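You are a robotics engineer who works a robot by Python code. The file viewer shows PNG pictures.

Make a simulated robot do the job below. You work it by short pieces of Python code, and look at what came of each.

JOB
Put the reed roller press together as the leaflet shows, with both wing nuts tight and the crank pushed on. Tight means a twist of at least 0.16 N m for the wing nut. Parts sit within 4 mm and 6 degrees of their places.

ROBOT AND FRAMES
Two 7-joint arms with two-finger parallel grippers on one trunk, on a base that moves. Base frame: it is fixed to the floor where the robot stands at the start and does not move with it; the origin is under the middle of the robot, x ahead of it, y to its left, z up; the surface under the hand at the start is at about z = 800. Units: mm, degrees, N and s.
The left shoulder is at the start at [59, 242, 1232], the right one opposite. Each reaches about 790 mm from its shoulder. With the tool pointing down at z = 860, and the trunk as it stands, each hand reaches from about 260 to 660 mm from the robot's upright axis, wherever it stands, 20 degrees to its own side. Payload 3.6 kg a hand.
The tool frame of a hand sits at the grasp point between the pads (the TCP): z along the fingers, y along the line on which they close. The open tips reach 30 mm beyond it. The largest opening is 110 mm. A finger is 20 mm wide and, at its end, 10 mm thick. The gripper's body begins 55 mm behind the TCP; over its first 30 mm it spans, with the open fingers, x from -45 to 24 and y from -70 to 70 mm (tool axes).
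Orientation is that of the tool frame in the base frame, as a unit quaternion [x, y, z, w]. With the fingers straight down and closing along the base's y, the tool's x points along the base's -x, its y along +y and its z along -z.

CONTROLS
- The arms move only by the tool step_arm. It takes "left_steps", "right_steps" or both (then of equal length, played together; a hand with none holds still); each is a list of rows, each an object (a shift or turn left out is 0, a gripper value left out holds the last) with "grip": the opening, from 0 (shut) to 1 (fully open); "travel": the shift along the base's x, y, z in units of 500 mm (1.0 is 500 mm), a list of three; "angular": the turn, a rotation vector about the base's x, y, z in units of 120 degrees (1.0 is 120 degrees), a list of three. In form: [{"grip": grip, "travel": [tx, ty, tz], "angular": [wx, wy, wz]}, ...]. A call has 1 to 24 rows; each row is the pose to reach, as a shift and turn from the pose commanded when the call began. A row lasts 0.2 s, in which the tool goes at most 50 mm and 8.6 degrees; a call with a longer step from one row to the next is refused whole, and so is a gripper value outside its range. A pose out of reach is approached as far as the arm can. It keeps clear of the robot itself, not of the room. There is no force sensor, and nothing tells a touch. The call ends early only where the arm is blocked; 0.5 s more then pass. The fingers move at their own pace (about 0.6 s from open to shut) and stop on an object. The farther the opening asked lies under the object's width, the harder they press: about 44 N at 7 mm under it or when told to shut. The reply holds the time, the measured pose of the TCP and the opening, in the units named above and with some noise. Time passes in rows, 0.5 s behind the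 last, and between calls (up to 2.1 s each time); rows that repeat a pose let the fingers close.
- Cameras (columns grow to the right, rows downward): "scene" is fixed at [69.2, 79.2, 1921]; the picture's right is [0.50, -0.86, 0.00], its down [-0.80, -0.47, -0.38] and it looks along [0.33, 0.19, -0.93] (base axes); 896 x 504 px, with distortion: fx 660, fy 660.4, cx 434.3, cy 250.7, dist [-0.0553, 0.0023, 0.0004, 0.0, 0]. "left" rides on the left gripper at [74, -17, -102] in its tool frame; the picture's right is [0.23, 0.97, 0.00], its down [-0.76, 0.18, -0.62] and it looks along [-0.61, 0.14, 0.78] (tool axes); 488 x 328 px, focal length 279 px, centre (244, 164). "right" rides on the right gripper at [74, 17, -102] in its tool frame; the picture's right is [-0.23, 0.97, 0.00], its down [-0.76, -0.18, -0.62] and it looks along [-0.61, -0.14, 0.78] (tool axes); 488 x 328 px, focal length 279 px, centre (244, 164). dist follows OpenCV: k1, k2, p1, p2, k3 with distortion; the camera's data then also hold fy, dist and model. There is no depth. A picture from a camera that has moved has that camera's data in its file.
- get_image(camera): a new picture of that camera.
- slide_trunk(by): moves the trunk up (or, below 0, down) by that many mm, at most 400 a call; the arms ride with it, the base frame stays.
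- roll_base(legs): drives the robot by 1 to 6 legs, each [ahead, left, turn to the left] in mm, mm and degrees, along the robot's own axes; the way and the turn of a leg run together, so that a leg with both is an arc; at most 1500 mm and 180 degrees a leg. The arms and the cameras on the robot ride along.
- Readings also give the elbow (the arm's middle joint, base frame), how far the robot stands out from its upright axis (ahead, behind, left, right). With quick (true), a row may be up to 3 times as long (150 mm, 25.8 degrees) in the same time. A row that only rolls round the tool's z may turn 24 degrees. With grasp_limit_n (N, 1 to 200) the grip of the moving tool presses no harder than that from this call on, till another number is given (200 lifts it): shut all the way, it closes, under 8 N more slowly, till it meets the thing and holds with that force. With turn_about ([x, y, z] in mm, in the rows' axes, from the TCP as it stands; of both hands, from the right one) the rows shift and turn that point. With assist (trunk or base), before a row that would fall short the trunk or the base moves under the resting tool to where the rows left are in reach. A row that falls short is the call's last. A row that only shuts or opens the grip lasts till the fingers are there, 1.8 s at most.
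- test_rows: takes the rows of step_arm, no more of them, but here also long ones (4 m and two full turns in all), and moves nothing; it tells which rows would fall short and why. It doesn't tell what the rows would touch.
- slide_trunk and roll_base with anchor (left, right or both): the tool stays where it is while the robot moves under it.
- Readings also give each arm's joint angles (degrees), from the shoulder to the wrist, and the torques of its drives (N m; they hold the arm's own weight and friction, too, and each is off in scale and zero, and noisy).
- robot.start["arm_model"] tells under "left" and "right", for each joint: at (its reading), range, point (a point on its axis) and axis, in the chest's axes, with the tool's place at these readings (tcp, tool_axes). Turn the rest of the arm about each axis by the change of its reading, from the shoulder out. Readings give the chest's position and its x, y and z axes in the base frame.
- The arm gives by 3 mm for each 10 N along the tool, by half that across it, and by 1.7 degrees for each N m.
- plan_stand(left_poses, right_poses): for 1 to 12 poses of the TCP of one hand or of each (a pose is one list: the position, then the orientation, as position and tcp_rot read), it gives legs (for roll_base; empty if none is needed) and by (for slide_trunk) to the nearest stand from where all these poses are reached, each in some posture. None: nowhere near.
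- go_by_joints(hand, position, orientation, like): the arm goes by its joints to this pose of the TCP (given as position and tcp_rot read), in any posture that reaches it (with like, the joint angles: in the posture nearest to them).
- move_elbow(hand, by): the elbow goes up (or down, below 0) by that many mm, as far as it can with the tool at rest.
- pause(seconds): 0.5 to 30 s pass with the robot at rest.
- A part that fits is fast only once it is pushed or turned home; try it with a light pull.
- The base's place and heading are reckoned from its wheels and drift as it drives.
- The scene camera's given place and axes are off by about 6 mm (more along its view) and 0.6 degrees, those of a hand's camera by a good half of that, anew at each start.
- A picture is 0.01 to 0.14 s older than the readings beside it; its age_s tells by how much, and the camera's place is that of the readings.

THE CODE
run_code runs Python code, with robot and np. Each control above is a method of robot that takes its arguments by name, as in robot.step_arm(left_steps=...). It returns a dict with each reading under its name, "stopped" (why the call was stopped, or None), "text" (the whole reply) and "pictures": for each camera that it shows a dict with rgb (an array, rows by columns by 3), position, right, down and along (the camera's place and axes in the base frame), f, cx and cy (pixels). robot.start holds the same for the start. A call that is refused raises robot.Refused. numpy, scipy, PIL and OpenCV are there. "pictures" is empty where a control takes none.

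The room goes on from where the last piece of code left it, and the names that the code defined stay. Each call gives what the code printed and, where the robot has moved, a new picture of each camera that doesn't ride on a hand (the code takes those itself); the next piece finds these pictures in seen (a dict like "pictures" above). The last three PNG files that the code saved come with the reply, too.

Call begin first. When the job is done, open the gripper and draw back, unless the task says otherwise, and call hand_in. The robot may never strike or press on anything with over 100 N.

Request:
begin()

```text
The code runs in /workdir/runs/start0.
t: 0.0
left_position: [351.8, 429.0, 1169.8]
left_tcp_rot: [0.0, 1.0, 0.0, 0.001]
left_gripper_width: 109.9
left_joint angles: [83.2, 83.6, -50.6, 115.5, 163.9, -151.8, 97.0]
left_joint torques: [7.6, 3.89, 6.01, -1.15, -0.02, 0.11, 0.04]
left_elbow: [116.8, 549.8, 1236.4]
right_position: [474.1, 28.1, 1215.3]
right_tcp_rot: [0.0, 1.0, 0.0, 0.0]
right_gripper_width: 110.0
right_joint angles: [126.0, 2.1, -100.8, 70.3, -95.5, 112.0, -150.7]
right_joint torques: [14.99, 2.61, 6.02, -3.44, -0.08, -0.06, 0.04]
right_elbow: [334.1, -223.6, 1381.7]
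trunk travel left (down, up): [-347.0, 416.0]
robot x, y, heading: [2.8, 0.8, 0.2]
stands out: [530.0, 279.0, 616.0, 300.0]
chest position: [38.4, -0.9, 1233.9]
chest axes: [[0.9941, 0.0, -0.1089], [0.0, 1.0, -0.0002], [0.1089, 0.0002, 0.994]]
at 0 s; pictures: scene
```

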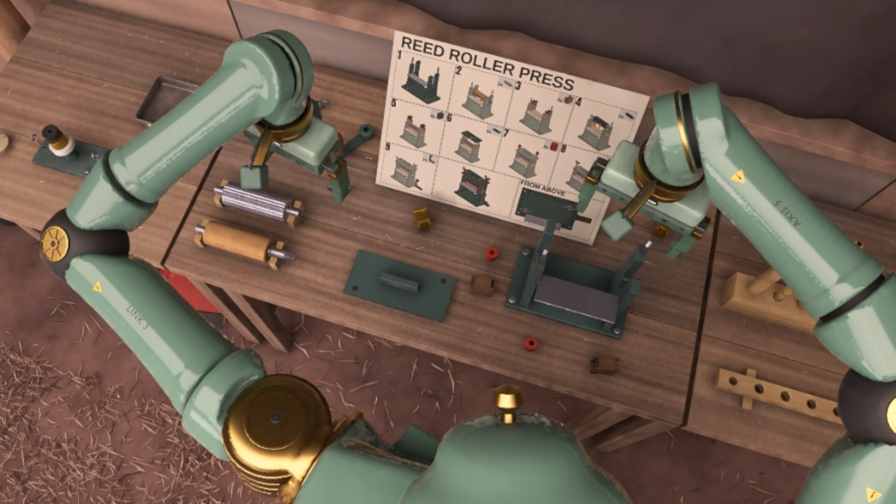

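```python
import numpy as np, cv2, json
from PIL import Image
print({k:(v if k!='pictures' else list(v.keys())) for k,v in robot.start.items()})
def save(p,name,s=1):
    im=Image.fromarray(p['rgb'] if isinstance(p,dict) else p)
    if s!=1: im=im.resize((int(im.width*s),int(im.height*s)),Image.LANCZOS)
    im.save(name)
for c in ['left','right']:
    r=robot.get_image(camera=c)
    p=r['pictures'][c]
    print({k:v for k,v in p.items() if k!='rgb'})
    save(p,c+'.png',2)
r=robot.get_image(camera='scene');p=r['pictures']['scene'];print({k:v for k,v in p.items() if k!='rgb'})
save(p,'scene.png',2)
```

```text
{'stopped': None, 'text': 't: 0.0\nleft_position: [351.8, 429.0, 1169.8]\nleft_tcp_rot: [0.0, 1.0, 0.0, 0.001]\nleft_gripper_width: 109.9\nleft_joint angles: [83.2, 83.6, -50.6, 115.5, 163.9, -151.8, 97.0]\nleft_joint torques: [7.6, 3.89, 6.01, -1.15, -0.02, 0.11, 0.04]\nleft_elbow: [116.8, 549.8, 1236.4]\nright_position: [474.1, 28.1, 1215.3]\nright_tcp_rot: [0.0, 1.0, 0.0, 0.0]\nright_gripper_width: 110.0\nright_joint angles: [126.0, 2.1, -100.8, 70.3, -95.5, 112.0, -150.7]\nright_joint torques: [14.99, 2.61, 6.02, -3.44, -0.08, -0.06, 0.04]\nright_elbow: [334.1, -223.6, 1381.7]\ntrunk travel left (down, up): [-347.0, 416.0]\nrobot x, y, heading: [2.8, 0.8, 0.2]\nstands out: [530.0, 279.0, 616.0, 300.0]\nchest position: [38.4, -0.9, 1233.9]\nchest axes: [[0.9941, 0.0, -0.1089], [0.0, 1.0, -0.0002], [0.1089, 0.0002, 0.994]]', 't': 0.0, 'left_position': [351.8, 429.0, 1169.8], 'left_tcp_rot': [0.0, 1.0, 0.0, 0.001], 'left_gripper_width': 109.9, 'left_joint angles': [83.2, 83.6, -50.6, 115.5, 163.9, -151.8, 97.0], 'left_joint torques': [7.6, 3.89, 6.01, -1.15, -0.02, 0.11, 0.04], 'left_elbow': [116.8, 549.8, 1236.4], 'right_position': [474.1, 28.1, 1215.3], 'right_tcp_rot':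 [0.0, 1.0, 0.0, 0.0], 'right_gripper_width': 110.0, 'right_joint angles': [126.0, 2.1, -100.8, 70.3, -95.5, 112.0, -150.7], 'right_joint torques': [14.99, 2.61, 6.02, -3.44, -0.08, -0.06, 0.04], 'right_elbow': [334.1, -223.6, 1381.7], 'trunk travel left (down, up)': [-347.0, 416.0], 'robot x, y, heading': [2.8, 0.8, 0.2], 'stands out': [530.0, 279.0, 616.0, 300.0], 'chest position': [38.4, -0.9, 1233.9], 'chest axes': [[0.9941, 0.0, -0.1089], [0.0, 1.0, -0.0002], [0.1089, 0.0002, 0.994]], 'pictures': ['scene', 'right', 'left'], 'arm_model': {'left': {'at': [83.16, 83.59, -50.65, 115.47, 163.86, -151.8, 97.01], 'range': [[-66.0, 170.0], [-23.0, 147.0], [-147.0, 147.0], [2.0, 144.0], [-164.0, 164.0], [-164.0, 164.0], [-172.0, 172.0]], 'point': [[19.4, 173.4, 0.3], [19.4, 241.4, 0.3], [29.8, 334.4, -1.0], [78.4, 549.0, 11.9], [157.2, 527.4, 63.6], [296.1, 428.5, 159.9], [302.2, 428.5, 105.3]], 'axis': [[0.0, -1.0, -0.0002], [0.1187, -0.0002, 0.9929], [-0.1109, -0.9937, 0.013], [0.5339, -0.0706, -0.8426], [-0.709, 0.5055, -0.4917], [-0.9096, 0.1046, 0.402], [-0.1107, -0.001, 0.9939]], 'slides': [False, False, False, False, False, False, False], 'tcp': [317.1, 428.6, -28.9], 'tool_axes': [[-0.9939, -0.0006, -0.1107], [-0.0007, 1.0, 0.0009], [0.1107, 0.001, -0.9939]]}, 'right': {'at': [125.97, 2.1, -100.78, 70.35, -95.49, 111.99, -150.69], 'range': [[-66.0, 170.0], [-23.0, 147.0], [-147.0, 147.0], [2.0, 144.0], [-164.0, 164.0], [-164.0, 164.0], [-172.0, 172.0]], 'point': [[19.4, -174.0, 0.2], [19.4, -242.0, 0.2], [95.1, -245.4, 55.1], [275.7, -224.8, 179.6], [333.7, -151.4, 203.9], [412.6, 27.3, 218.6], [418.5, 27.3, 164.0]], 'axis': [[0.0, -1.0, -0.0002], [0.5877, 0.0002, -0.8091], [0.8085, -0.0367, 0.5873], [-0.5718, 0.1867, 0.7989], [0.4028, 0.9122, 0.0751], [-0.3672, 0.7551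, -0.5431], [0.1087, 0.0003, -0.9941]], 'slides': [False, False, False, False, False, False, False], 'tcp': [433.2, 27.3, 29.8], 'tool_axes': [[-0.9941, -0.0002, -0.1087], [-0.0002, 1.0, 0.0003], [0.1087, 0.0003, -0.9941]]}}}
{'position': array([ 278.6,  412.6, 1271.6]), 'right': array([-2.278e-01,  9.737e-01,  6.000e-04]), 'down': array([0.7606, 0.1776, 0.6245]), 'along': array([ 0.608 ,  0.1427, -0.7811]), 'f': 279.0, 'cx': 244.0, 'cy': 164.0, 'age_s': 0.033}
{'position': array([ 399.9,   45.5, 1316.9]), 'right': array([2.268e-01, 9.739e-01, 2.000e-04]), 'down': array([ 0.7615, -0.1774,  0.6233]), 'along': array([ 0.6071, -0.1412, -0.7819]), 'f': 279.0, 'cx': 244.0, 'cy': 164.0, 'age_s': 0.048}
{'position': array([  69.2,   79.2, 1921. ]), 'right': array([ 0.5025, -0.8646,  0.    ]), 'down': array([-0.8004, -0.4652, -0.3781]), 'along': array([ 0.3269,  0.19  , -0.9258]), 'f': 660.0, 'cx': 434.3, 'cy': 250.7, 'fy': 660.4, 'dist': array([-0.0553,  0.0023,  0.0004,  0.    ,  0.    ]), 'model': 'radial', 'age_s': 0.051}
at 0 s; pictures: left.png, right.png, scene.png
```

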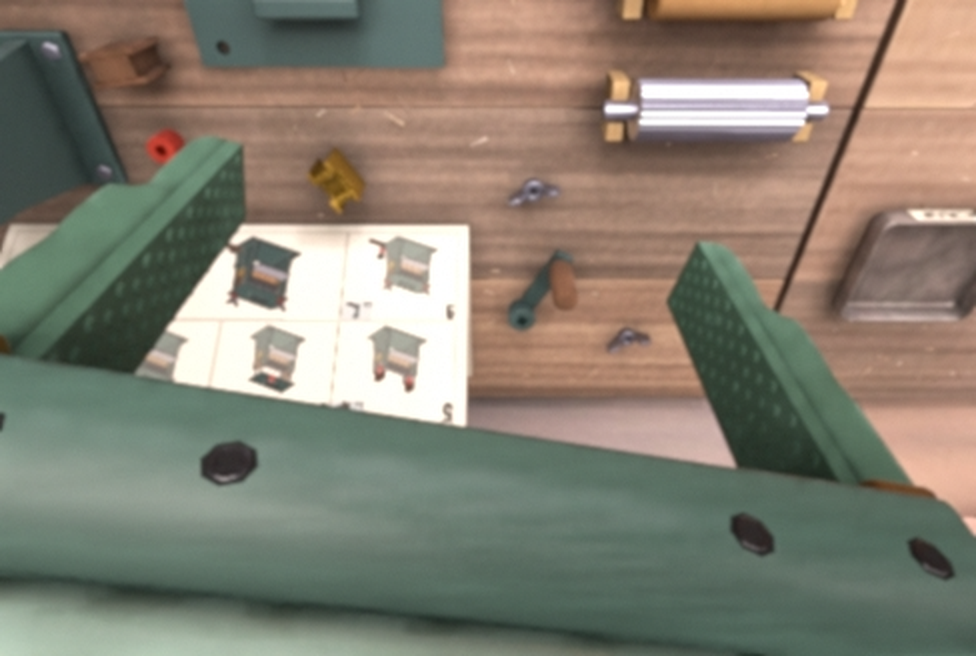

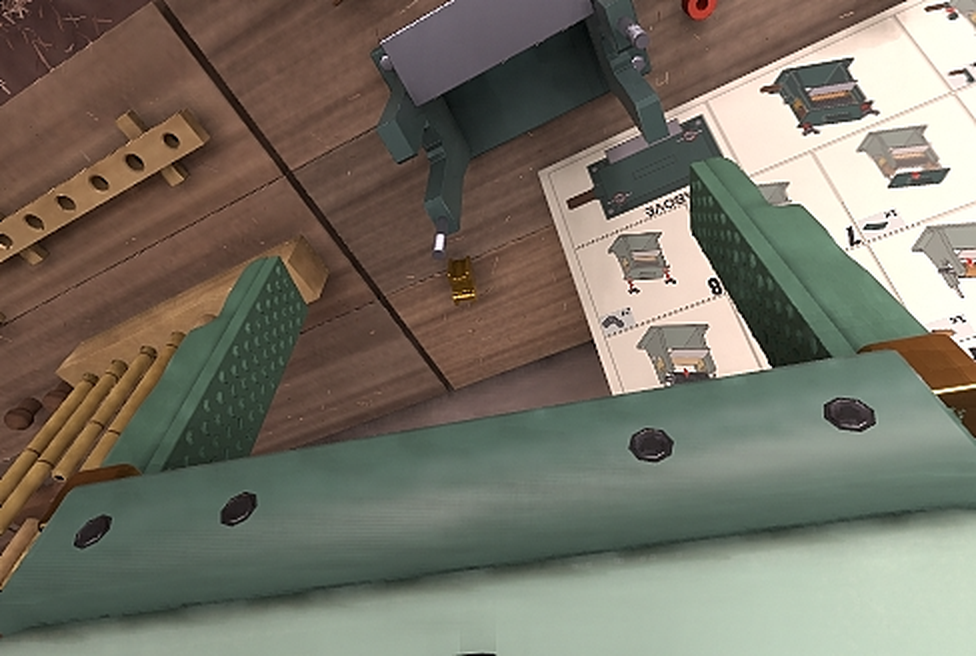

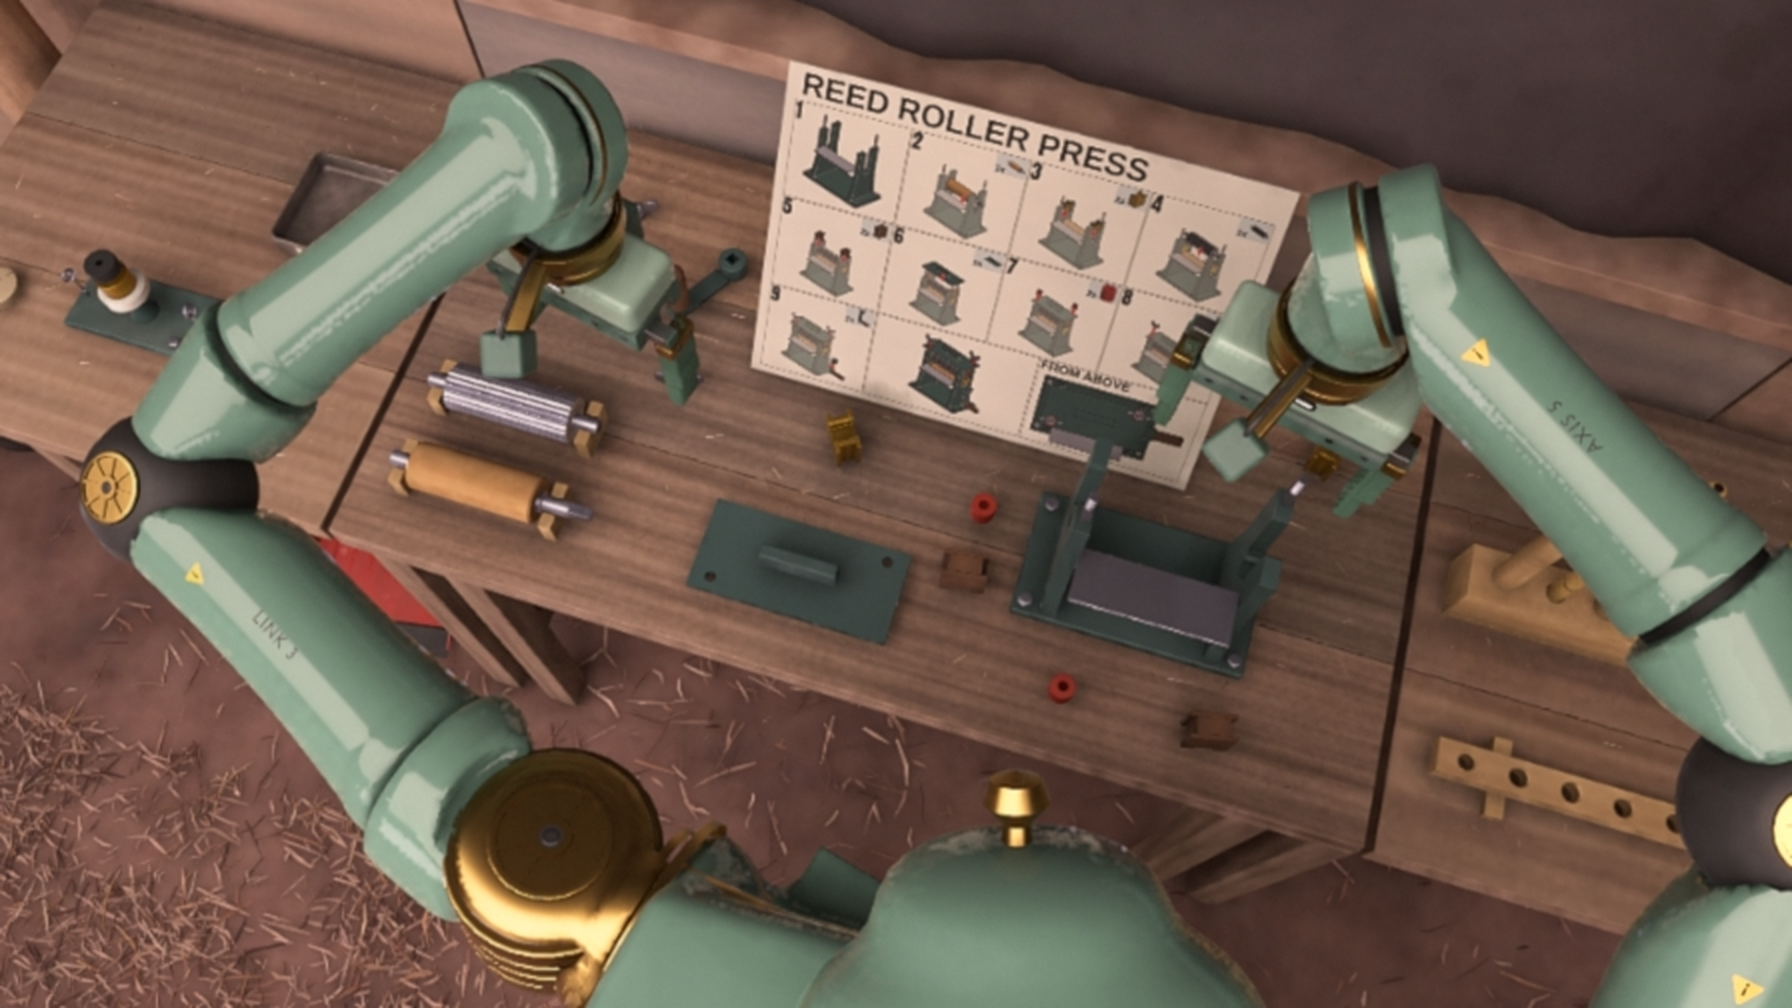

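```python
from scipy.spatial.transform import Rotation as Rot
np.set_printoptions(precision=2,suppress=True,linewidth=160)
def ray(p,u,v):
    x=(u-p['cx'])/p['f']; y=(v-p['cy'])/p.get('fy',p['f'])
    if 'dist' in p:
        K=np.array([[p['f'],0,p['cx']],[0,p['fy'],p['cy']],[0,0,1.]])
        x,y=cv2.undistortPoints(np.array([[[u,v]]],float),K,np.array(p['dist'],float))[0,0]
    d=p['right']*x+p['down']*y+p['along']
    return np.array(p['position'],float),d/np.linalg.norm(d)
def onz(p,u,v,z=800):
    o,d=ray(p,u,v); return o+d*(z-o[2])/d[2]
def proj(p,P):
    P=np.atleast_2d(np.array(P,float))-p['position']
    z=P@p['along']; x=P@p['right']/z; y=P@p['down']/z
    if 'dist' in p:
        k1,k2,p1,p2,k3=p['dist']; r2=x*x+y*y; f=1+k1*r2+k2*r2*r2
        x,y=x*f+2*p1*x*y+p2*(r2+2*x*x), y*f+p1*(r2+2*y*y)+2*p2*x*y
    return np.stack([x*p['f']+p['cx'],y*p.get('fy',p['f'])+p['cy']],1)
def tri(obs):
    A=np.zeros((3,3));b=np.zeros(3);R=[]
    for p,u,v in obs:
        o,d=ray(p,u,v);M=np.eye(3)-np.outer(d,d);A+=M;b+=M@o;R.append((o,M))
    X=np.linalg.solve(A,b)
    return X,[round(float(np.linalg.norm(M@(X-o))),2) for o,M in R]
S0=p
pts={'edgeL':(330,530),'edgeR':(1370,850),'leafBL':(752,367),'leafBR':(1186,489),'frameFL':(1012,610),'frameFR':(1243,677),'frameBL':(1043,491),
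'red1':(983,508),'red2':(1062,689),'brown1':(964,570),'brown2':(1210,730),'brass1':(843,437),'brass2':(1322,463),'plate':(798,570),'rollO':(475,483),'rollS':(512,405),'crank':(733,265),'wn1':(643,209)}
for k,(u,v) in pts.items(): print(k,onz(S0,u/2,v/2,800))
a=onz(S0,165,265);b=onz(S0,685,425);print(np.degrees(np.arctan2(*(a-b)[[1,0]])))
im=Image.fromarray(S0['rgb']).crop((370,20,660,250)).resize((1450,1150),Image.LANCZOS);im.save('a.png')
```

```text
edgeL [192.21 722.45 800.  ]
edgeR [ 403.67 -211.81  800.  ]
leafBL [529.09 475.72 800.  ]
leafBR [623.09  61.97 800.  ]
frameFL [439.   146.79 800.  ]
frameFR [486.27 -57.11 800.  ]
frameBL [554.7  175.56 800.  ]
red1 [512.03 215.4  800.  ]
red2 [397.35  75.57 800.  ]
brown1 [450.57 201.7  800.  ]
brown2 [429.07 -51.62 800.  ]
brass1 [509.25 362.68 800.  ]
brass2 [711.52 -37.62 800.  ]
plate [375.62 330.67 800.  ]
rollO [297.6  634.07 800.  ]
rollS [380.32 651.8  800.  ]
crank [616.38 552.87 800.  ]
wn1 [626.77 667.75 800.  ]
102.75357182492296
at 0 s; pictures: a.png
```

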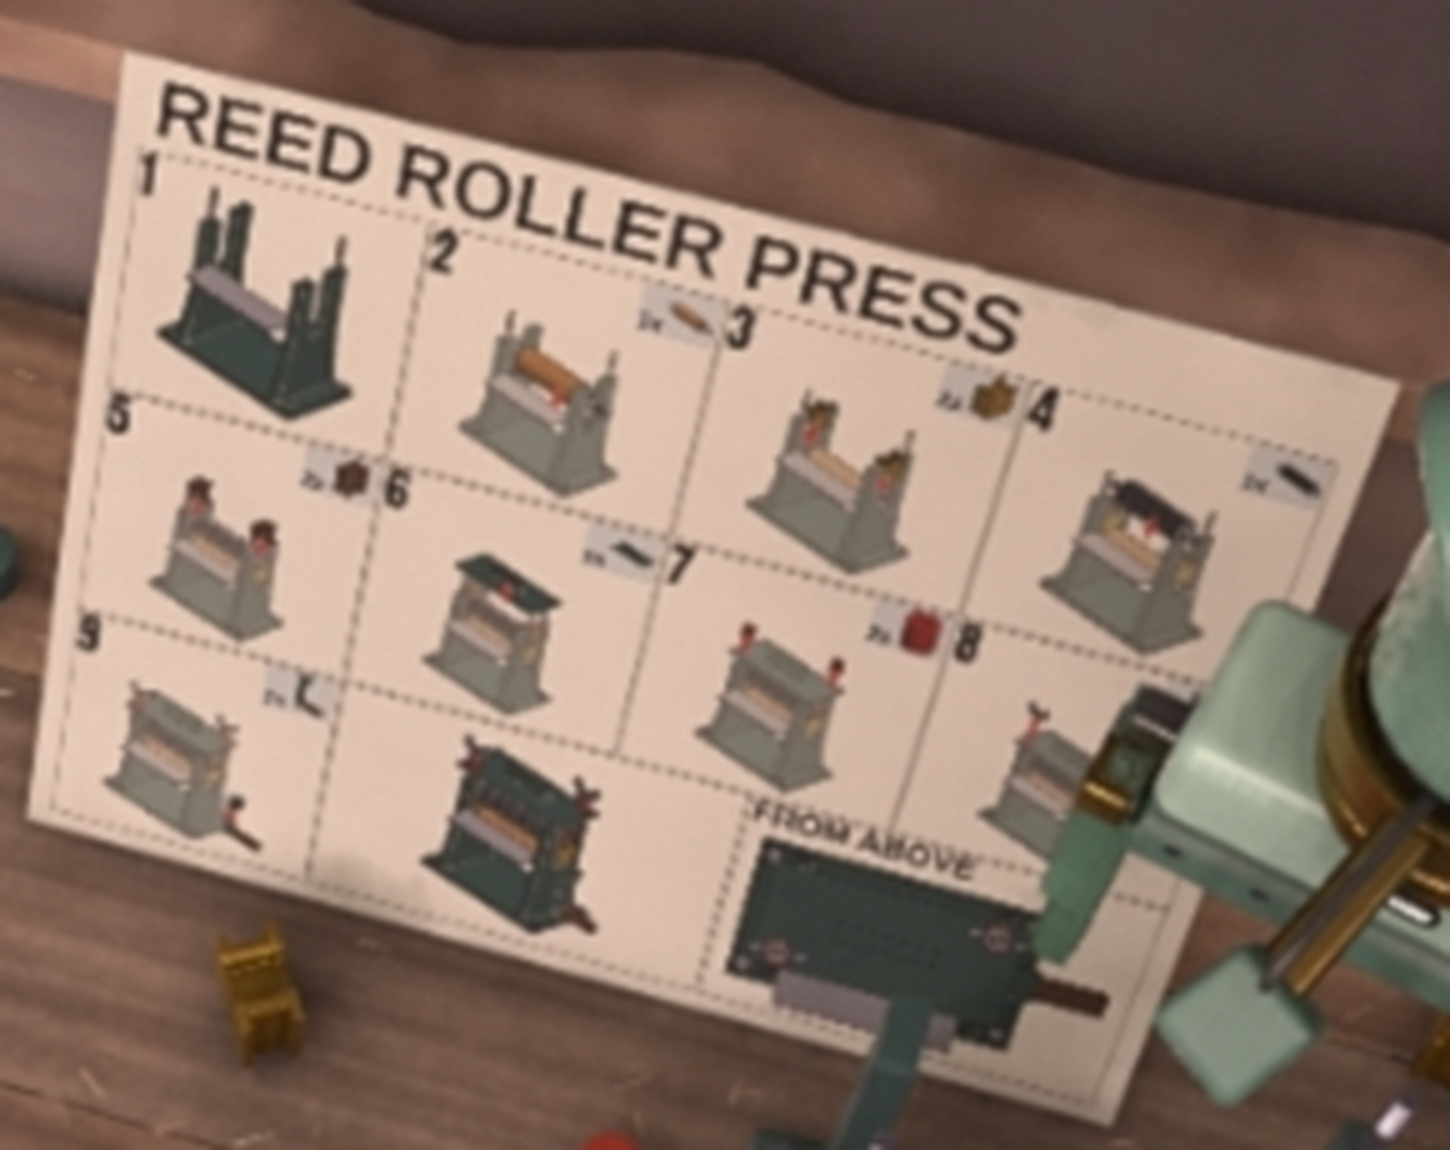

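```python
L0=robot.get_image(camera='left')['pictures']['left']; R0=robot.get_image(camera='right')['pictures']['right']
print(tri([(S0,376,183.5),(L0,234,112.5)]), tri([(S0,593,244.5),(R0,270,85.5)]))
for z in (900,950,1000,1050):
    a=onz(S0,395,30.5,z);b=onz(S0,649,96.5,z);print(z,a,b,np.linalg.norm(a-b))
print('studs',tri([(S0,1297/2,488/2),(R0,440/2,241/2)]),tri([(S0,1090/2,503/2),(R0,636/2,33/2)]))
print('brass2',tri([(S0,1322/2,463/2),(R0,461/2,279/2)]))
print('red1',tri([(S0,983/2,506/2),(R0,699/2,5/2),(L0,162/2,148/2)]))
import time
cmd={h:[np.array(robot.start[h+'_position']),Rot.from_quat(robot.start[h+'_tcp_rot'])] for h in('left','right')}
last=robot.start
def meas(h,r=None):
    r=r or last
    return np.array(r[h+'_position']),Rot.from_quat(r[h+'_tcp_rot'])
def sync(h):
    cmd[h]=list(meas(h))
def rows_to(h,way,grip=None,step=40,astep=7.5,start=None):
    p0,r0=cmd[h]; p,r=(p0,r0) if start is None else start; out=[];poses=[]
    for (P,R) in way:
        P=np.array(p if P is None else P,float); R=r if R is None else R
        dv=(R*r.inv()).as_rotvec()
        n=max(1,int(np.ceil(max(np.linalg.norm(P-p)/step,np.degrees(np.linalg.norm(dv))/astep)-1e-9)))
        for i in range(1,n+1):
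            poses.append((p+(P-p)*i/n,Rot.from_rotvec(dv*i/n)*r))
        p,r=P,R
    return poses
def mkrows(h,poses,grip=None):
    p0,r0=cmd[h]; rows=[]
    for P,R in poses:
        d={'travel':((P-p0)/500).tolist(),'angular':(np.degrees((R*r0.inv()).as_rotvec())/120).tolist()}
        if grip is not None: d['grip']=float(grip)
        rows.append(d)
    return rows
def play(h,poses,grip=None,chunk=20,verbose=True,**kw):
    global last
    for i in range(0,len(poses),chunk):
        ch=poses[i:i+chunk]
        last=robot.step_arm(**{h+'_steps':mkrows(h,ch,grip)},**kw)
        cmd[h]=[ch[-1][0].copy(),ch[-1][1]]
        if last['stopped']:
            print('STOPPED',last['stopped']); print(last['text'][:1500]); sync(h); return False
    if verbose: st(h)
    return True
def st(h):
    p,r=meas(h)
    print(h,'t',last['t'],'pos',p,'err',p-cmd[h][0],'rerr',np.degrees((r*cmd[h][1].inv()).as_rotvec()),'w',last[h+'_gripper_width'],'q',last[h+'_joint angles'])
def move(h,P=None,R=None,grip=None,step=40,astep=7.5,**kw):
    return play(h,rows_to(h,[(P,R)],step=step,astep=astep),grip,**kw)
def path(h,way,grip=None,step=40,astep=7.5,**kw):
    return play(h,rows_to(h,way,step=step,astep=astep),grip,**kw)
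def test(h,way):
    p0,r0=cmd[h];poses=[];p,r=p0,r0
    for P,R in way:
        p=np.array(p if P is None else P,float); r=r if R is None else R; poses.append((p,r))
    t=robot.test_rows(**{h+'_steps':mkrows(h,poses)}); print(t['text']); return t
def grip(h,g,**kw):
    return play(h,[tuple(cmd[h])],g,**kw)
DOWN=Rot.from_quat([0,1,0,0])
def ori(yaw=0,pitch=0,roll=0):
    # yaw about base z; pitch>0: fingers point forward (along yaw); roll about forward axis
    return Rot.from_euler('z',yaw,degrees=True)*Rot.from_euler('x',roll,degrees=True)*Rot.from_euler('y',-pitch,degrees=True)*DOWN
def img(c):
    return robot.get_image(camera=c)['pictures'][c]
print(ori(0,30).apply([0,0,1]))
```

```text
(array([494.92, 447.73, 872.68]), [4.35, 4.35]) (array([659.69,  52.97, 721.32]), [8.06, 8.06])
900 [791.93 587.88 900.  ] [899.68  98.48 900.  ] 501.1167044604321
950 [756.54 562.97 950.  ] [859.01  97.54 950.  ] 476.5762194231926
1000 [ 721.14  538.06 1000.  ] [ 818.34   96.59 1000.  ] 452.03573438595294
1050 [ 685.75  513.14 1050.  ] [ 777.67   95.65 1050.  ] 427.49524934871334
studs (array([ 497.14,    4.28, 1132.58]), [0.94, 0.94]) (array([488.84, 118.98, 962.56]), [7.41, 7.41])
brass2 (array([ 577.09,  -12.79, 1035.75]), [0.64, 0.64])
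red1 (array([504.83, 198.26, 826.02]), [14.91, 11.36, 4.87])
[ 0.5   0.   -0.87]
at 0 s; pictures: none, as the robot has not moved
```

```python
TA=12.75
Uv=np.array([np.cos(np.radians(TA)),np.sin(np.radians(TA)),0]);Vv=np.array([-Uv[1],Uv[0],0]);Z=np.array([0,0,1.])
PICS={}
def snap(c,name,s=2,show=True,rot=True):
    r=robot.get_image(camera=c);p=r['pictures'][c]
    if c!='scene':
        p['tcp']=np.array(r[c+'_position']);p['R']=Rot.from_quat(r[c+'_tcp_rot']);p['cmd']=(cmd[c][0].copy(),cmd[c][1]);p['hand']=c
    PICS[name]=p
    if show: save(p,name+'.png',s)
    return p
move('left',[300,520,1170])
move('right',[420,20,1150],ori(TA,10)); snap('right','r1')
move('right',[400,180,1150],ori(TA,25)); snap('right','r2')
move('right',[480,-100,1150],ori(TA+35,15)); snap('right','r3')
```

```text
left t 1.7 pos [ 299.9  518.9 1170.1] err [-0.1 -1.1  0.1] rerr [0. 0. 0.] w 109.9 q [80.6, 100.5, -52.5, 110.9, 155.7, -141.0, 67.9]
right t 2.8 pos [ 420.6   18.4 1151.3] err [ 0.6 -1.6  1.3] rerr [ 0.37 -0.    0.19] w 110.0 q [121.9, 11.2, -98.4, 100.8, -104.3, 95.5, -134.1]
Traceback (most recent call last):
  File "code4", line 13, in <module>
    move('right',[420,20,1150],ori(TA,10)); snap('right','r1')
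                                            ~~~~^^^^^^^^^^^^^^
  File "code4", line 8, in snap
    p['tcp']=np.array(r[c+'_position']);p['R']=Rot.from_quat(r[c+'_tcp_rot']);p['cmd']=(cmd[c][0].copy(),cmd[c][1]);p['hand']=c
                      ~^^^^^^^^^^^^^^^
KeyError: 'right_position'
at 3 s; pictures: scene
```

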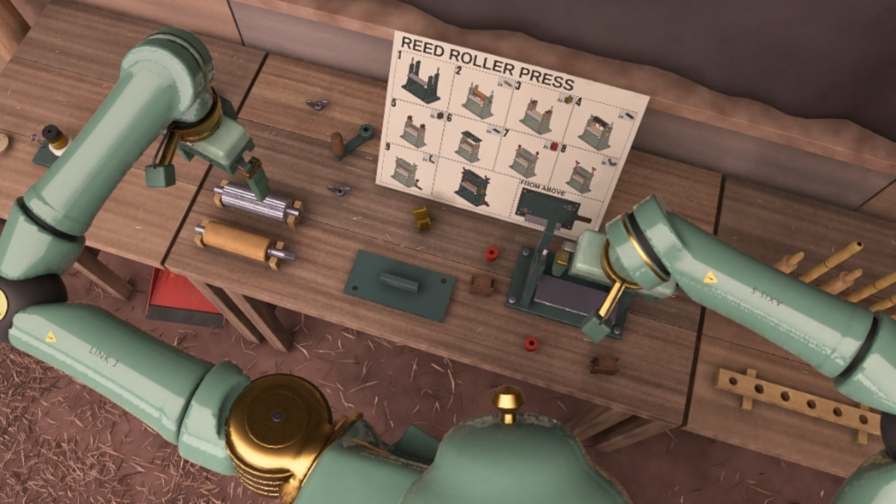

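```python
r=robot.get_image(camera='right');print(r.keys(),r['text'])
for h in ('left','right'):
    p=robot.start['pictures'][h];P,R=meas(h,robot.start)
    print(h,R.inv().apply(p['position']-P),[np.round(R.inv().apply(p[k]),4).tolist() for k in('right','down','along')])
print(last['pictures'].keys())
def snap(c,name,s=2,show=True):
    r=robot.get_image(camera=c);p=r['pictures'][c]
    if c!='scene':
        p['tcp'],p['R']=meas(c);p['cmd']=(cmd[c][0].copy(),cmd[c][1]);p['hand']=c
    PICS[name]=p
    if show: save(p,name+'.png',s)
    return p
snap('right','r1')
move('right',[400,180,1150],ori(TA,25)); snap('right','r2')
move('right',[480,-100,1150],ori(TA+35,15)); snap('right','r3')
```

```text
dict_keys(['stopped', 'text', 'taken', 'pictures']) taken
left [  73.    -16.4  -101.95] [[0.2278, 0.9737, -0.0011], [-0.7618, 0.1776, -0.623], [-0.6064, 0.1427, 0.7823]]
right [  74.2   17.4 -101.6] [[-0.2268, 0.9739, -0.0002], [-0.7615, -0.1774, -0.6233], [-0.6071, -0.1412, 0.7819]]
dict_keys([])
right t 4.4 pos [ 398.8  180.7 1150.7] err [-1.2  0.7  0.7] rerr [-0.19 -0.02 -0.2 ] w 110.0 q [124.6, -17.0, -98.0, 82.4, -113.0, 91.2, -119.8]
right t 6.7 pos [ 471.7  -69.6 1151.1] err [-8.3 30.4  1.1] rerr [ 0.61 -1.22 -4.16] w 110.0 q [132.9, 26.4, -116.6, 105.7, -87.6, 70.8, -172.6]
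at 7 s; pictures: scene, r1.png, r2.png, r3.png
```

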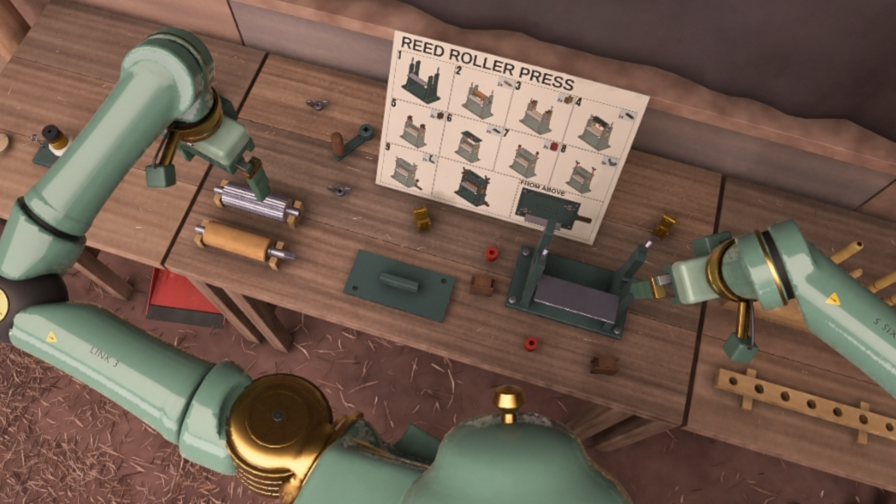

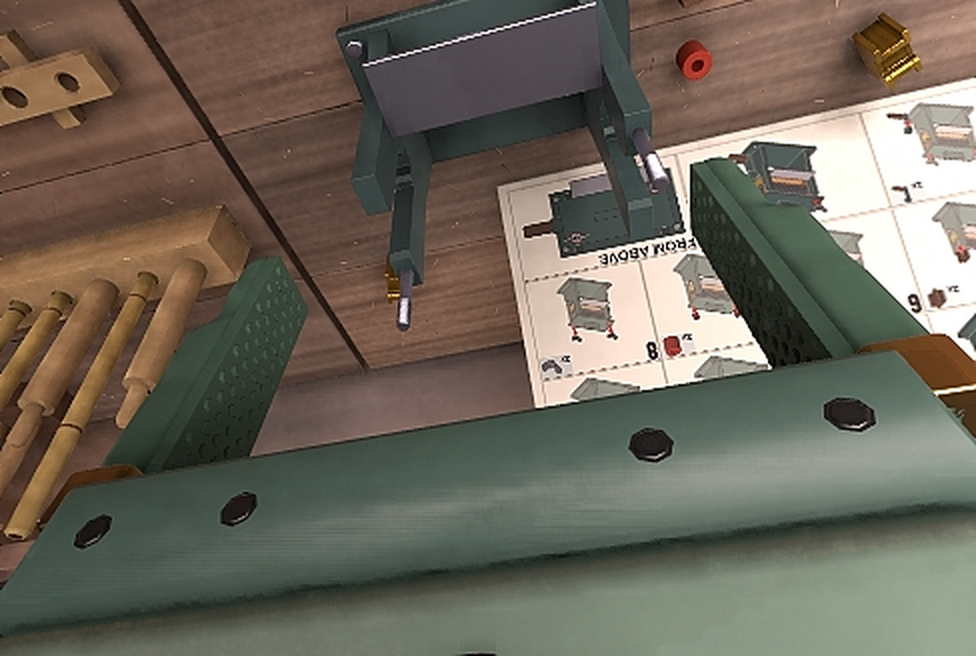

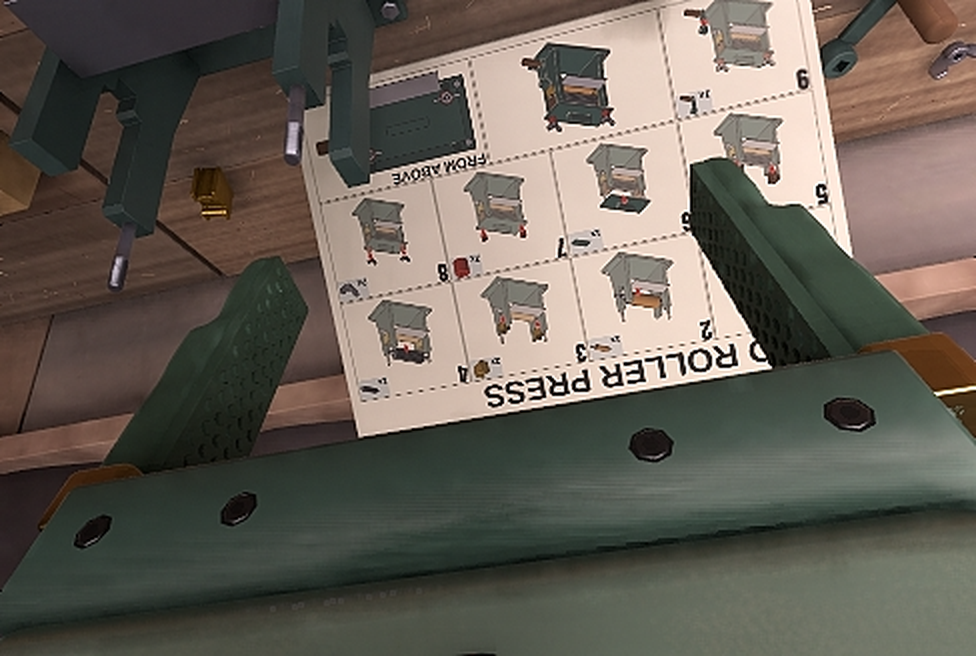

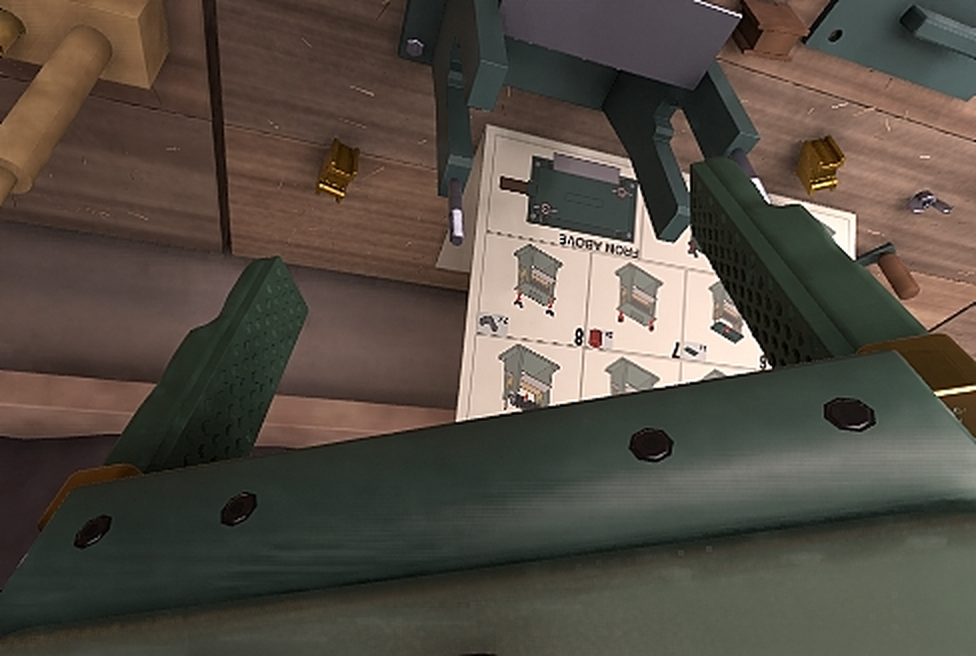

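```python
print(last['text']); print([k for k in last.keys()])
def T(*a,s=2):
    obs=[(PICS[a[i]],(a[i+1]+.5)/s-.5,(a[i+2]+.5)/s-.5) for i in range(0,len(a),3)]
    X,res=tri(obs); print(X,'uv',np.array([X@Uv,X@Vv]),res); return X
PICS['R0']=R0;PICS['L0']=L0;PICS['S0']=S0
T('r1',403,326,'r2',115,287,'r3',457,241,'R0',438,259)
T('r1',661,187,'r2',292,160)
print('leaf BR');T('r1',498,186,'r3',487,125,'R0',539,171)
print('leaf TR');T('r2',357,437,'S0',1298,193)
print('leaf BL');T('r3',857,213,'L0',468,225,'S0',752,367)
print('brass2');T('r2',211,192,'r3',338,168,'R0',461,278)
print('brass1');T('r1',886,48,'r3',821,164)
```

```text
t: 6.7
left_position: [301.5, 519.5, 1170.4]
left_tcp_rot: [0.0, 1.0, 0.0, 0.001]
left_gripper_width: 109.9
left_joint angles: [80.4, 100.4, -52.0, 110.7, 156.1, -141.6, 68.4]
left_joint torques: [4.39, 4.66, 6.23, -1.34, -0.06, 0.16, 0.02]
left_elbow: [30.9, 555.1, 1257.9]
right_position: [471.7, -69.6, 1151.1]
right_tcp_rot: [-0.368, 0.919, 0.049, 0.133]
right_gripper_width: 110.0
right_joint angles: [132.9, 26.4, -116.6, 105.7, -87.6, 70.8, -172.6]
right_joint torques: [12.98, -0.68, 6.91, -3.59, -0.3, -0.17, 0.04]
right_elbow: [301.6, -359.7, 1396.0]
right hand out of reach, approached as far as the arm can: row 8 (row 8: joint 7 at its end (1 is at the shoulder); short by 32.0 mm and 5.0 degrees)
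right joints allow a turn about the tool's z of: [360.0, 0.0]
trunk travel left (down, up): [-347.0, 416.0]
robot x, y, heading: [2.8, 0.8, 0.2]
stands out: [529.0, 279.0, 616.0, 426.0]
chest position: [39.4, 0.3, 1233.5]
chest axes: [[0.994, -0.0002, -0.1093], [0.0001, 1.0, -0.0003], [0.1093, 0.0003, 0.994]]
['stopped', 'text', 't', 'left_position', 'left_tcp_rot', 'left_gripper_width', 'left_joint angles', 'left_joint torques', 'left_elbow', 'right_position', 'right_tcp_rot', 'right_gripper_width', 'right_joint angles', 'right_joint torques', 'right_elbow', 'right hand out of reach, approached as far as the arm can', "right joints allow a turn about the tool's z of", 'trunk travel left (down, up)', 'robot x, y, heading', 'stands out', 'chest position', 'chest axes', 'pictures']
[ 567.92  -23.99 1023.12] uv [ 548.62 -148.74] [1.4, 1.53, 0.68, 1.31]
[ 478.26  104.94 1021.98] uv [489.63  -3.2 ] [0.79, 0.79]
leaf BR
[623.4   43.27 802.83] uv [617.58 -95.38] [0.75, 2.56, 1.95]
leaf TR
[ 758.06   88.14 1069.97] uv [758.83 -81.33] [8.11, 8.11]
leaf BL
[530.24 462.55 796.35] uv [619.25 334.12] [4.79, 10.73, 14.35]
brass2
[713.09 -56.44 823.16] uv [ 683.05 -212.43] [1.74, 1.28, 2.39]
brass1
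[502.38 333.16 816.08] uv [563.52 214.07] [1.38, 1.38]
at 7 s; pictures: none, as the robot has not moved
```

```python
def W(u,v,z): return Uv*u+Vv*v+Z*z
def uvz(P): P=np.array(P); return np.array([P@Uv,P@Vv,P[2]]) if P.ndim==1 else np.stack([P@Uv,P@Vv,P[:,2]],1)
def play(h,poses,grip=None,chunk=22,verbose=True,**kw):
    global last
    for i in range(0,len(poses),chunk):
        ch=poses[i:i+chunk]
        last=robot.step_arm(**{h+'_steps':mkrows(h,ch,grip)},**kw)
        cmd[h]=[ch[-1][0].copy(),ch[-1][1]]
        bad=[k for k in last if 'out of reach' in k]
        if last['stopped'] or bad:
            print('STOPPED',last['stopped'],[(k,last[k]) for k in bad]); st(h); sync(h); raise RuntimeError('stopped')
    extra=[k for k in last if k not in robot.start and 'joints allow' not in k]
    if extra: print({k:last[k] for k in extra})
    if verbose: st(h)
    return True
def st(h):
    p,r=meas(h)
    print(h,'t',last['t'],'uvz',uvz(p),'err',uvz(p-cmd[h][0]),'rerr',uvz(np.degrees((r*cmd[h][1].inv()).as_rotvec())),'w',last[h+'_gripper_width'],'q',last[h+'_joint angles'])
sync('right')
move('right',W(480,60,1160),ori(TA,30))
test('right',[(W(640,70,1100),ori(TA,35)),(W(640,70,1040),None),(W(630,200,1040),ori(TA+10,35)),(W(600,200,980),None),(W(600,260,980),ori(TA+15,35))])
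```

```text
right t 8.5 uvz [ 480.18   58.16 1161.  ] err [ 0.18 -1.84  1.  ] rerr [ 0.22  0.14 -0.22] w 110.0 q [134.4, -16.2, -111.4, 79.6, -96.9, 73.0, -119.5]
right hand would fall short: row 1, 2, 3, 4, 5 (row 1: joint 2 at its end (1 is at the shoulder); short by 59.0 mm and 1.0 degrees; no clear posture reaches the last pose from here; it does with the base 141.0 mm ahead and 141.0 to the left; with assist the robot looks for a place from which the rows are in reach)
at 9 s; pictures: scene
```

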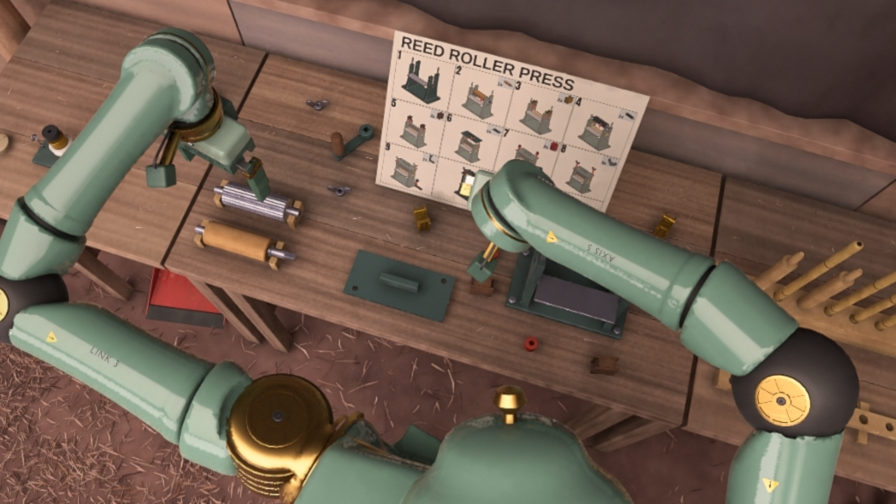

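```python
AM=robot.start['arm_model']
from scipy.optimize import least_squares
def chest(r=None):
    r=r or last
    return np.array(r['chest position']),np.array(r['chest axes']).T
def fk_chest(h,q,all_=False):
    m=AM[h];Rm=np.eye(3);t=np.zeros(3);pts=[];axs=[]
    for i in range(7):
        a=np.array(m['axis'][i]);a/=np.linalg.norm(a);p=np.array(m['point'][i])
        pts.append(Rm@p+t);axs.append(Rm@a)
        Ri=Rot.from_rotvec(a*np.radians(q[i]-m['at'][i])).as_matrix()
        t=t+Rm@(p-Ri@p);Rm=Rm@Ri
    P=Rm@np.array(m['tcp'])+t;Rt=Rm@np.array(m['tool_axes']).T
    return (P,Rt,np.array(pts),np.array(axs)) if all_ else (P,Rt)
def fk(h,q,ch=None):
    c,C=ch or chest();P,Rt,pts,axs=fk_chest(h,q,True)
    return c+C@P,C@Rt,c+pts@C.T,axs@C.T
for h in('left','right'):
    P,Rt,pts,axs=fk(h,last[h+'_joint angles']);print(P,last[h+'_position'],np.degrees((Rot.from_matrix(Rt)*meas(h)[1].inv()).as_rotvec()));print(pts)
snap('right','r4',2)
t=robot.plan_stand(right_poses=[list(W(640,70,1040))+list(ori(TA,35).as_quat()),list(W(600,230,980))+list(ori(TA,35).as_quat())]);print(t['text'])
t=robot.plan_stand(right_poses=[list(W(683,-212,820))+list(ori(TA,0).as_quat()),list(W(520,-5,1050))+list(ori(TA,0).as_quat())]);print(t['text'])
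```

```text
[ 301.21  518.38 1170.25] [301.7, 518.5, 1169.9] [-0.07 -0.07  0.12]
[[  59.73  172.8  1231.26]
 [  59.74  240.8  1231.3 ]
 [  43.51  332.86 1235.9 ]
 [  32.21  551.87 1257.94]
 [ 121.44  560.28 1294.22]
 [ 300.97  518.29 1360.21]
 [ 301.08  518.3  1305.27]]
[ 454.89  162.87 1161.91] [455.5, 162.7, 1161.0] [0.07 0.   0.06]
[[  59.69 -174.6  1230.99]
 [  59.68 -242.6  1230.96]
 [ 130.39 -216.51 1286.41]
 [ 295.91 -129.61 1402.99]
 [ 331.99  -40.65 1391.72]
 [ 362.77  141.52 1326.61]
 [ 389.37  147.66 1278.96]]
legs: [[75.0, 225.0, 0.0]]
by: 0.0
legs: [[75.0, 0.0, 0.0], [0.0, 0.0, 15.0]]
by: -200.0
at 9 s; pictures: scene, r4.png
```

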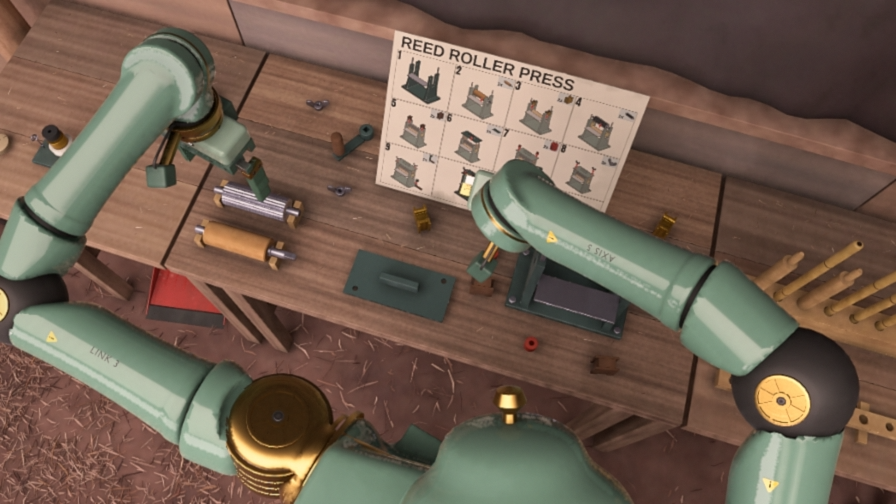

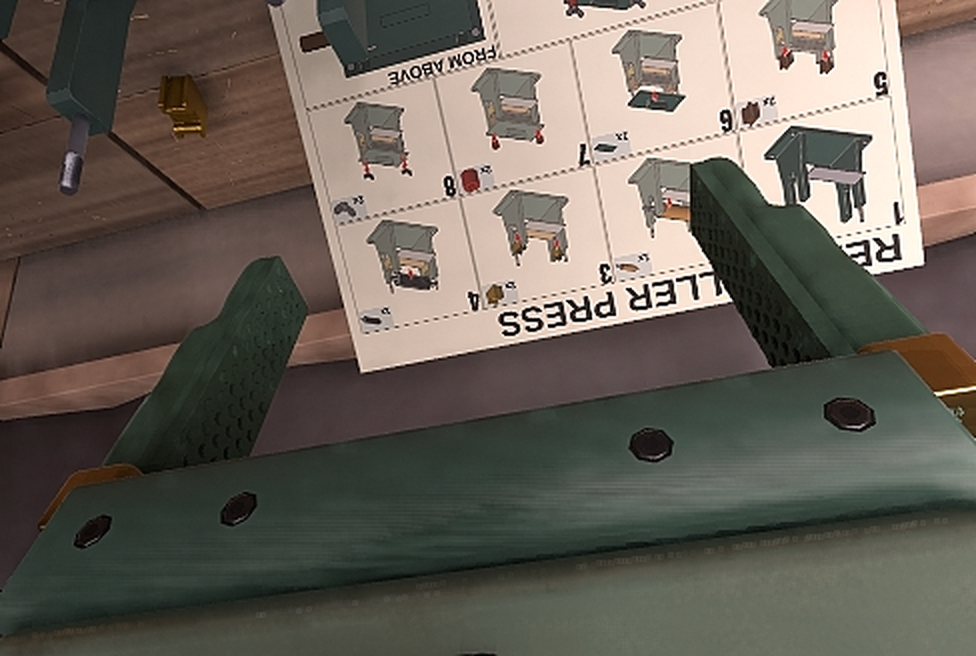

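```python
test('left',[([230,520,1170],ori(-80,0))])
move('left',[230,520,1170],ori(-80,0)); snap('left','l1')
```

```text
every row is in reach
left t 11.1 uvz [ 337.38  456.09 1170.5 ] err [-1.72 -0.33  0.5 ] rerr [ 0.14 -0.18 -0.18] w 109.9 q [81.4, 116.1, -55.1, 120.5, 155.2, -132.3, -23.0]
at 11 s; pictures: scene, l1.png
```

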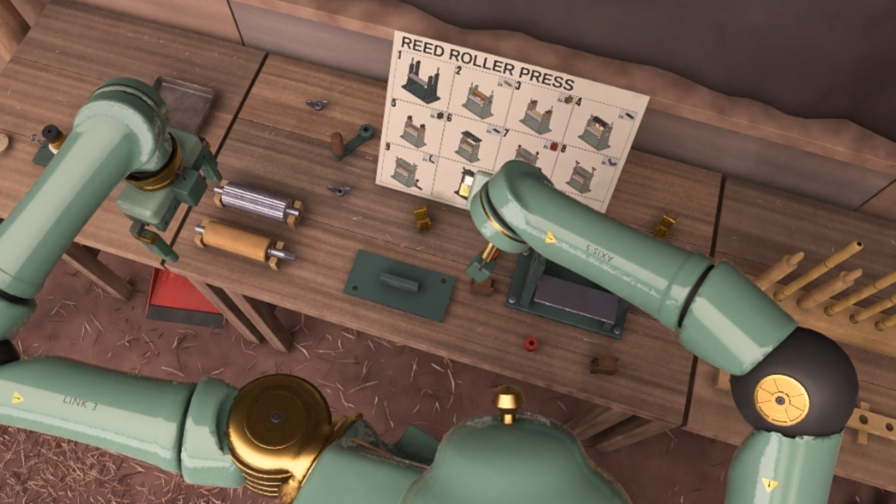

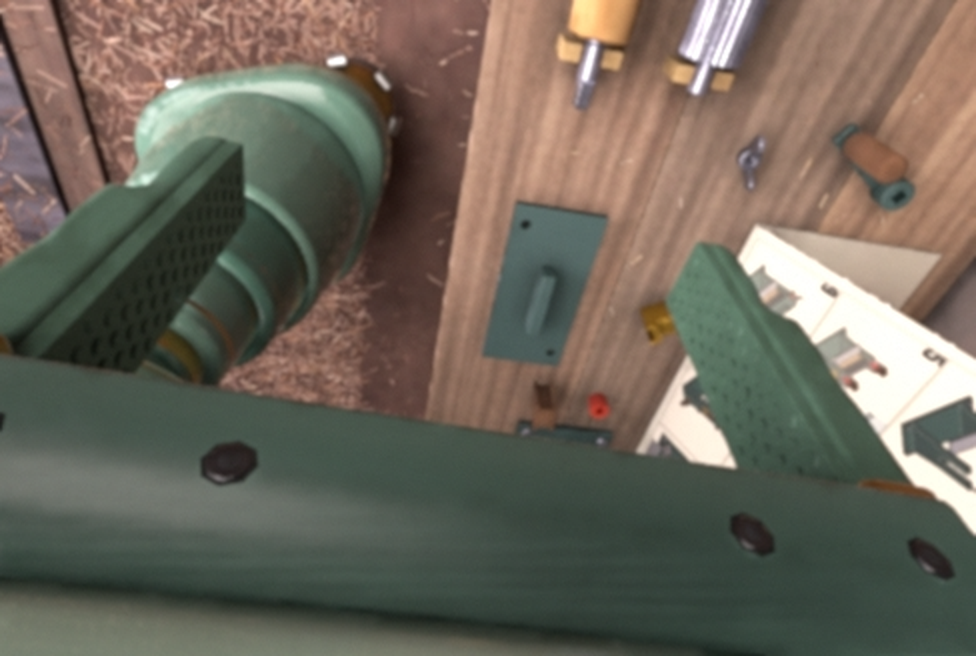

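```python
def OZ(n,u,v,z=800,s=2):
    X=onz(PICS[n],(u+.5)/s-.5,(v+.5)/s-.5,z);print(n,(u,v),X,'uv',uvz(X)[:2]);return X
OZ('l1',398,120,80);OZ('l1',380,75,80);OZ('l1',388,170,200);OZ('l1',345,275,300);OZ('l1',345,275,200);OZ('l1',470,100,800);OZ('l1',430,400,800)
print('legs');OZ('S0',575,700,0);OZ('S0',520,682,0);OZ('S0',1200,900,0);OZ('S0',440,655,0)
```

```text
l1 (398, 120) [177.34 162.57  80.  ] uv [208.84 119.42]
l1 (380, 75) [117.61 233.66  80.  ] uv [166.28 201.95]
l1 (388, 170) [190.42 103.17 200.  ] uv [208.49  58.6 ]
l1 (345, 275) [ 174.56 -103.69  300.  ] uv [ 147.37 -139.66]
l1 (345, 275) [ 172.17 -174.86  200.  ] uv [ 129.34 -208.55]
l1 (470, 100) [238.98 458.2  800.  ] uv [334.21 394.16]
l1 (430, 400) [324.13 116.93 800.  ] uv [341.94  42.51]
legs
S0 (575, 700) [252.97 691.74   0.  ] uv [399.4  618.85]
S0 (520, 682) [233.72 778.84   0.  ] uv [399.84 708.05]
S0 (1200, 900) [ 458.13 -234.47    0.  ] uv [ 395.09 -329.79]
S0 (440, 655) [206.11 908.4    0.  ] uv [401.5  840.51]
at 11 s; pictures: none, as the robot has not moved
```

```python
move('left',[300,480,1170],ori(0,0))
def roll(legs,**kw):
    global last
    last=robot.roll_base(legs=legs,**kw)
    print(last['stopped'],last['robot x, y, heading'],uvz(list(last['robot x, y, heading'][:2])+[0]),last['stands out'])
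    sync('left');sync('right')
roll([[0,0,12.55],[75,260,0]])
st('left');st('right');print(last['text'])
```

```text
left t 13.7 uvz [ 397.29  400.08 1170.7 ] err [-1.24 -1.87  0.7 ] rerr [0.19 0.31 0.23] w 109.9 q [44.4, 110.1, -25.1, 117.4, 150.4, -117.9, 57.6]
None [17.4, 264.6, 12.8] [ 75.37 254.24   0.  ] [492.0, 297.0, 610.0, 307.0]
left t 17.0 uvz [ 378.04  735.91 1169.6 ] err [0. 0. 0.] rerr [0. 0. 0.] w 109.9 q [44.7, 110.1, -25.3, 117.4, 150.4, -117.8, 57.3]
right t 17.0 uvz [ 531.46  420.27 1160.4 ] err [0. 0. 0.] rerr [0. 0. 0.] w 110.0 q [134.2, -16.2, -111.5, 79.7, -97.1, 72.8, -119.3]
t: 17.0
left_position: [206.3, 801.2, 1169.6]
left_tcp_rot: [-0.108, 0.994, 0.001, -0.002]
left_gripper_width: 109.9
left_joint angles: [44.7, 110.1, -25.3, 117.4, 150.4, -117.8, 57.3]
left_joint torques: [4.3, 10.96, 6.26, -2.65, 0.05, 0.1, 0.02]
left_elbow: [-80.8, 802.5, 1324.1]
right_position: [425.6, 527.2, 1160.4]
right_tcp_rot: [-0.21, 0.943, 0.059, 0.251]
right_gripper_width: 110.0
right_joint angles: [134.2, -16.2, -111.5, 79.7, -97.1, 72.8, -119.3]
right_joint torques: [12.11, 6.87, 4.97, -4.52, -0.5, -0.21, -0.05]
right_elbow: [330.8, 209.5, 1402.4]
trunk travel left (down, up): [-347.0, 416.0]
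robot x, y, heading: [17.4, 264.6, 12.8]
stands out: [492.0, 297.0, 610.0, 307.0]
chest position: [55.1, 279.6, 1234.3]
chest axes: [[0.9705, 0.215, -0.1089], [-0.2163, 0.9763, -0.0008], [0.1062, 0.0244, 0.994]]
at 17 s; pictures: scene
```

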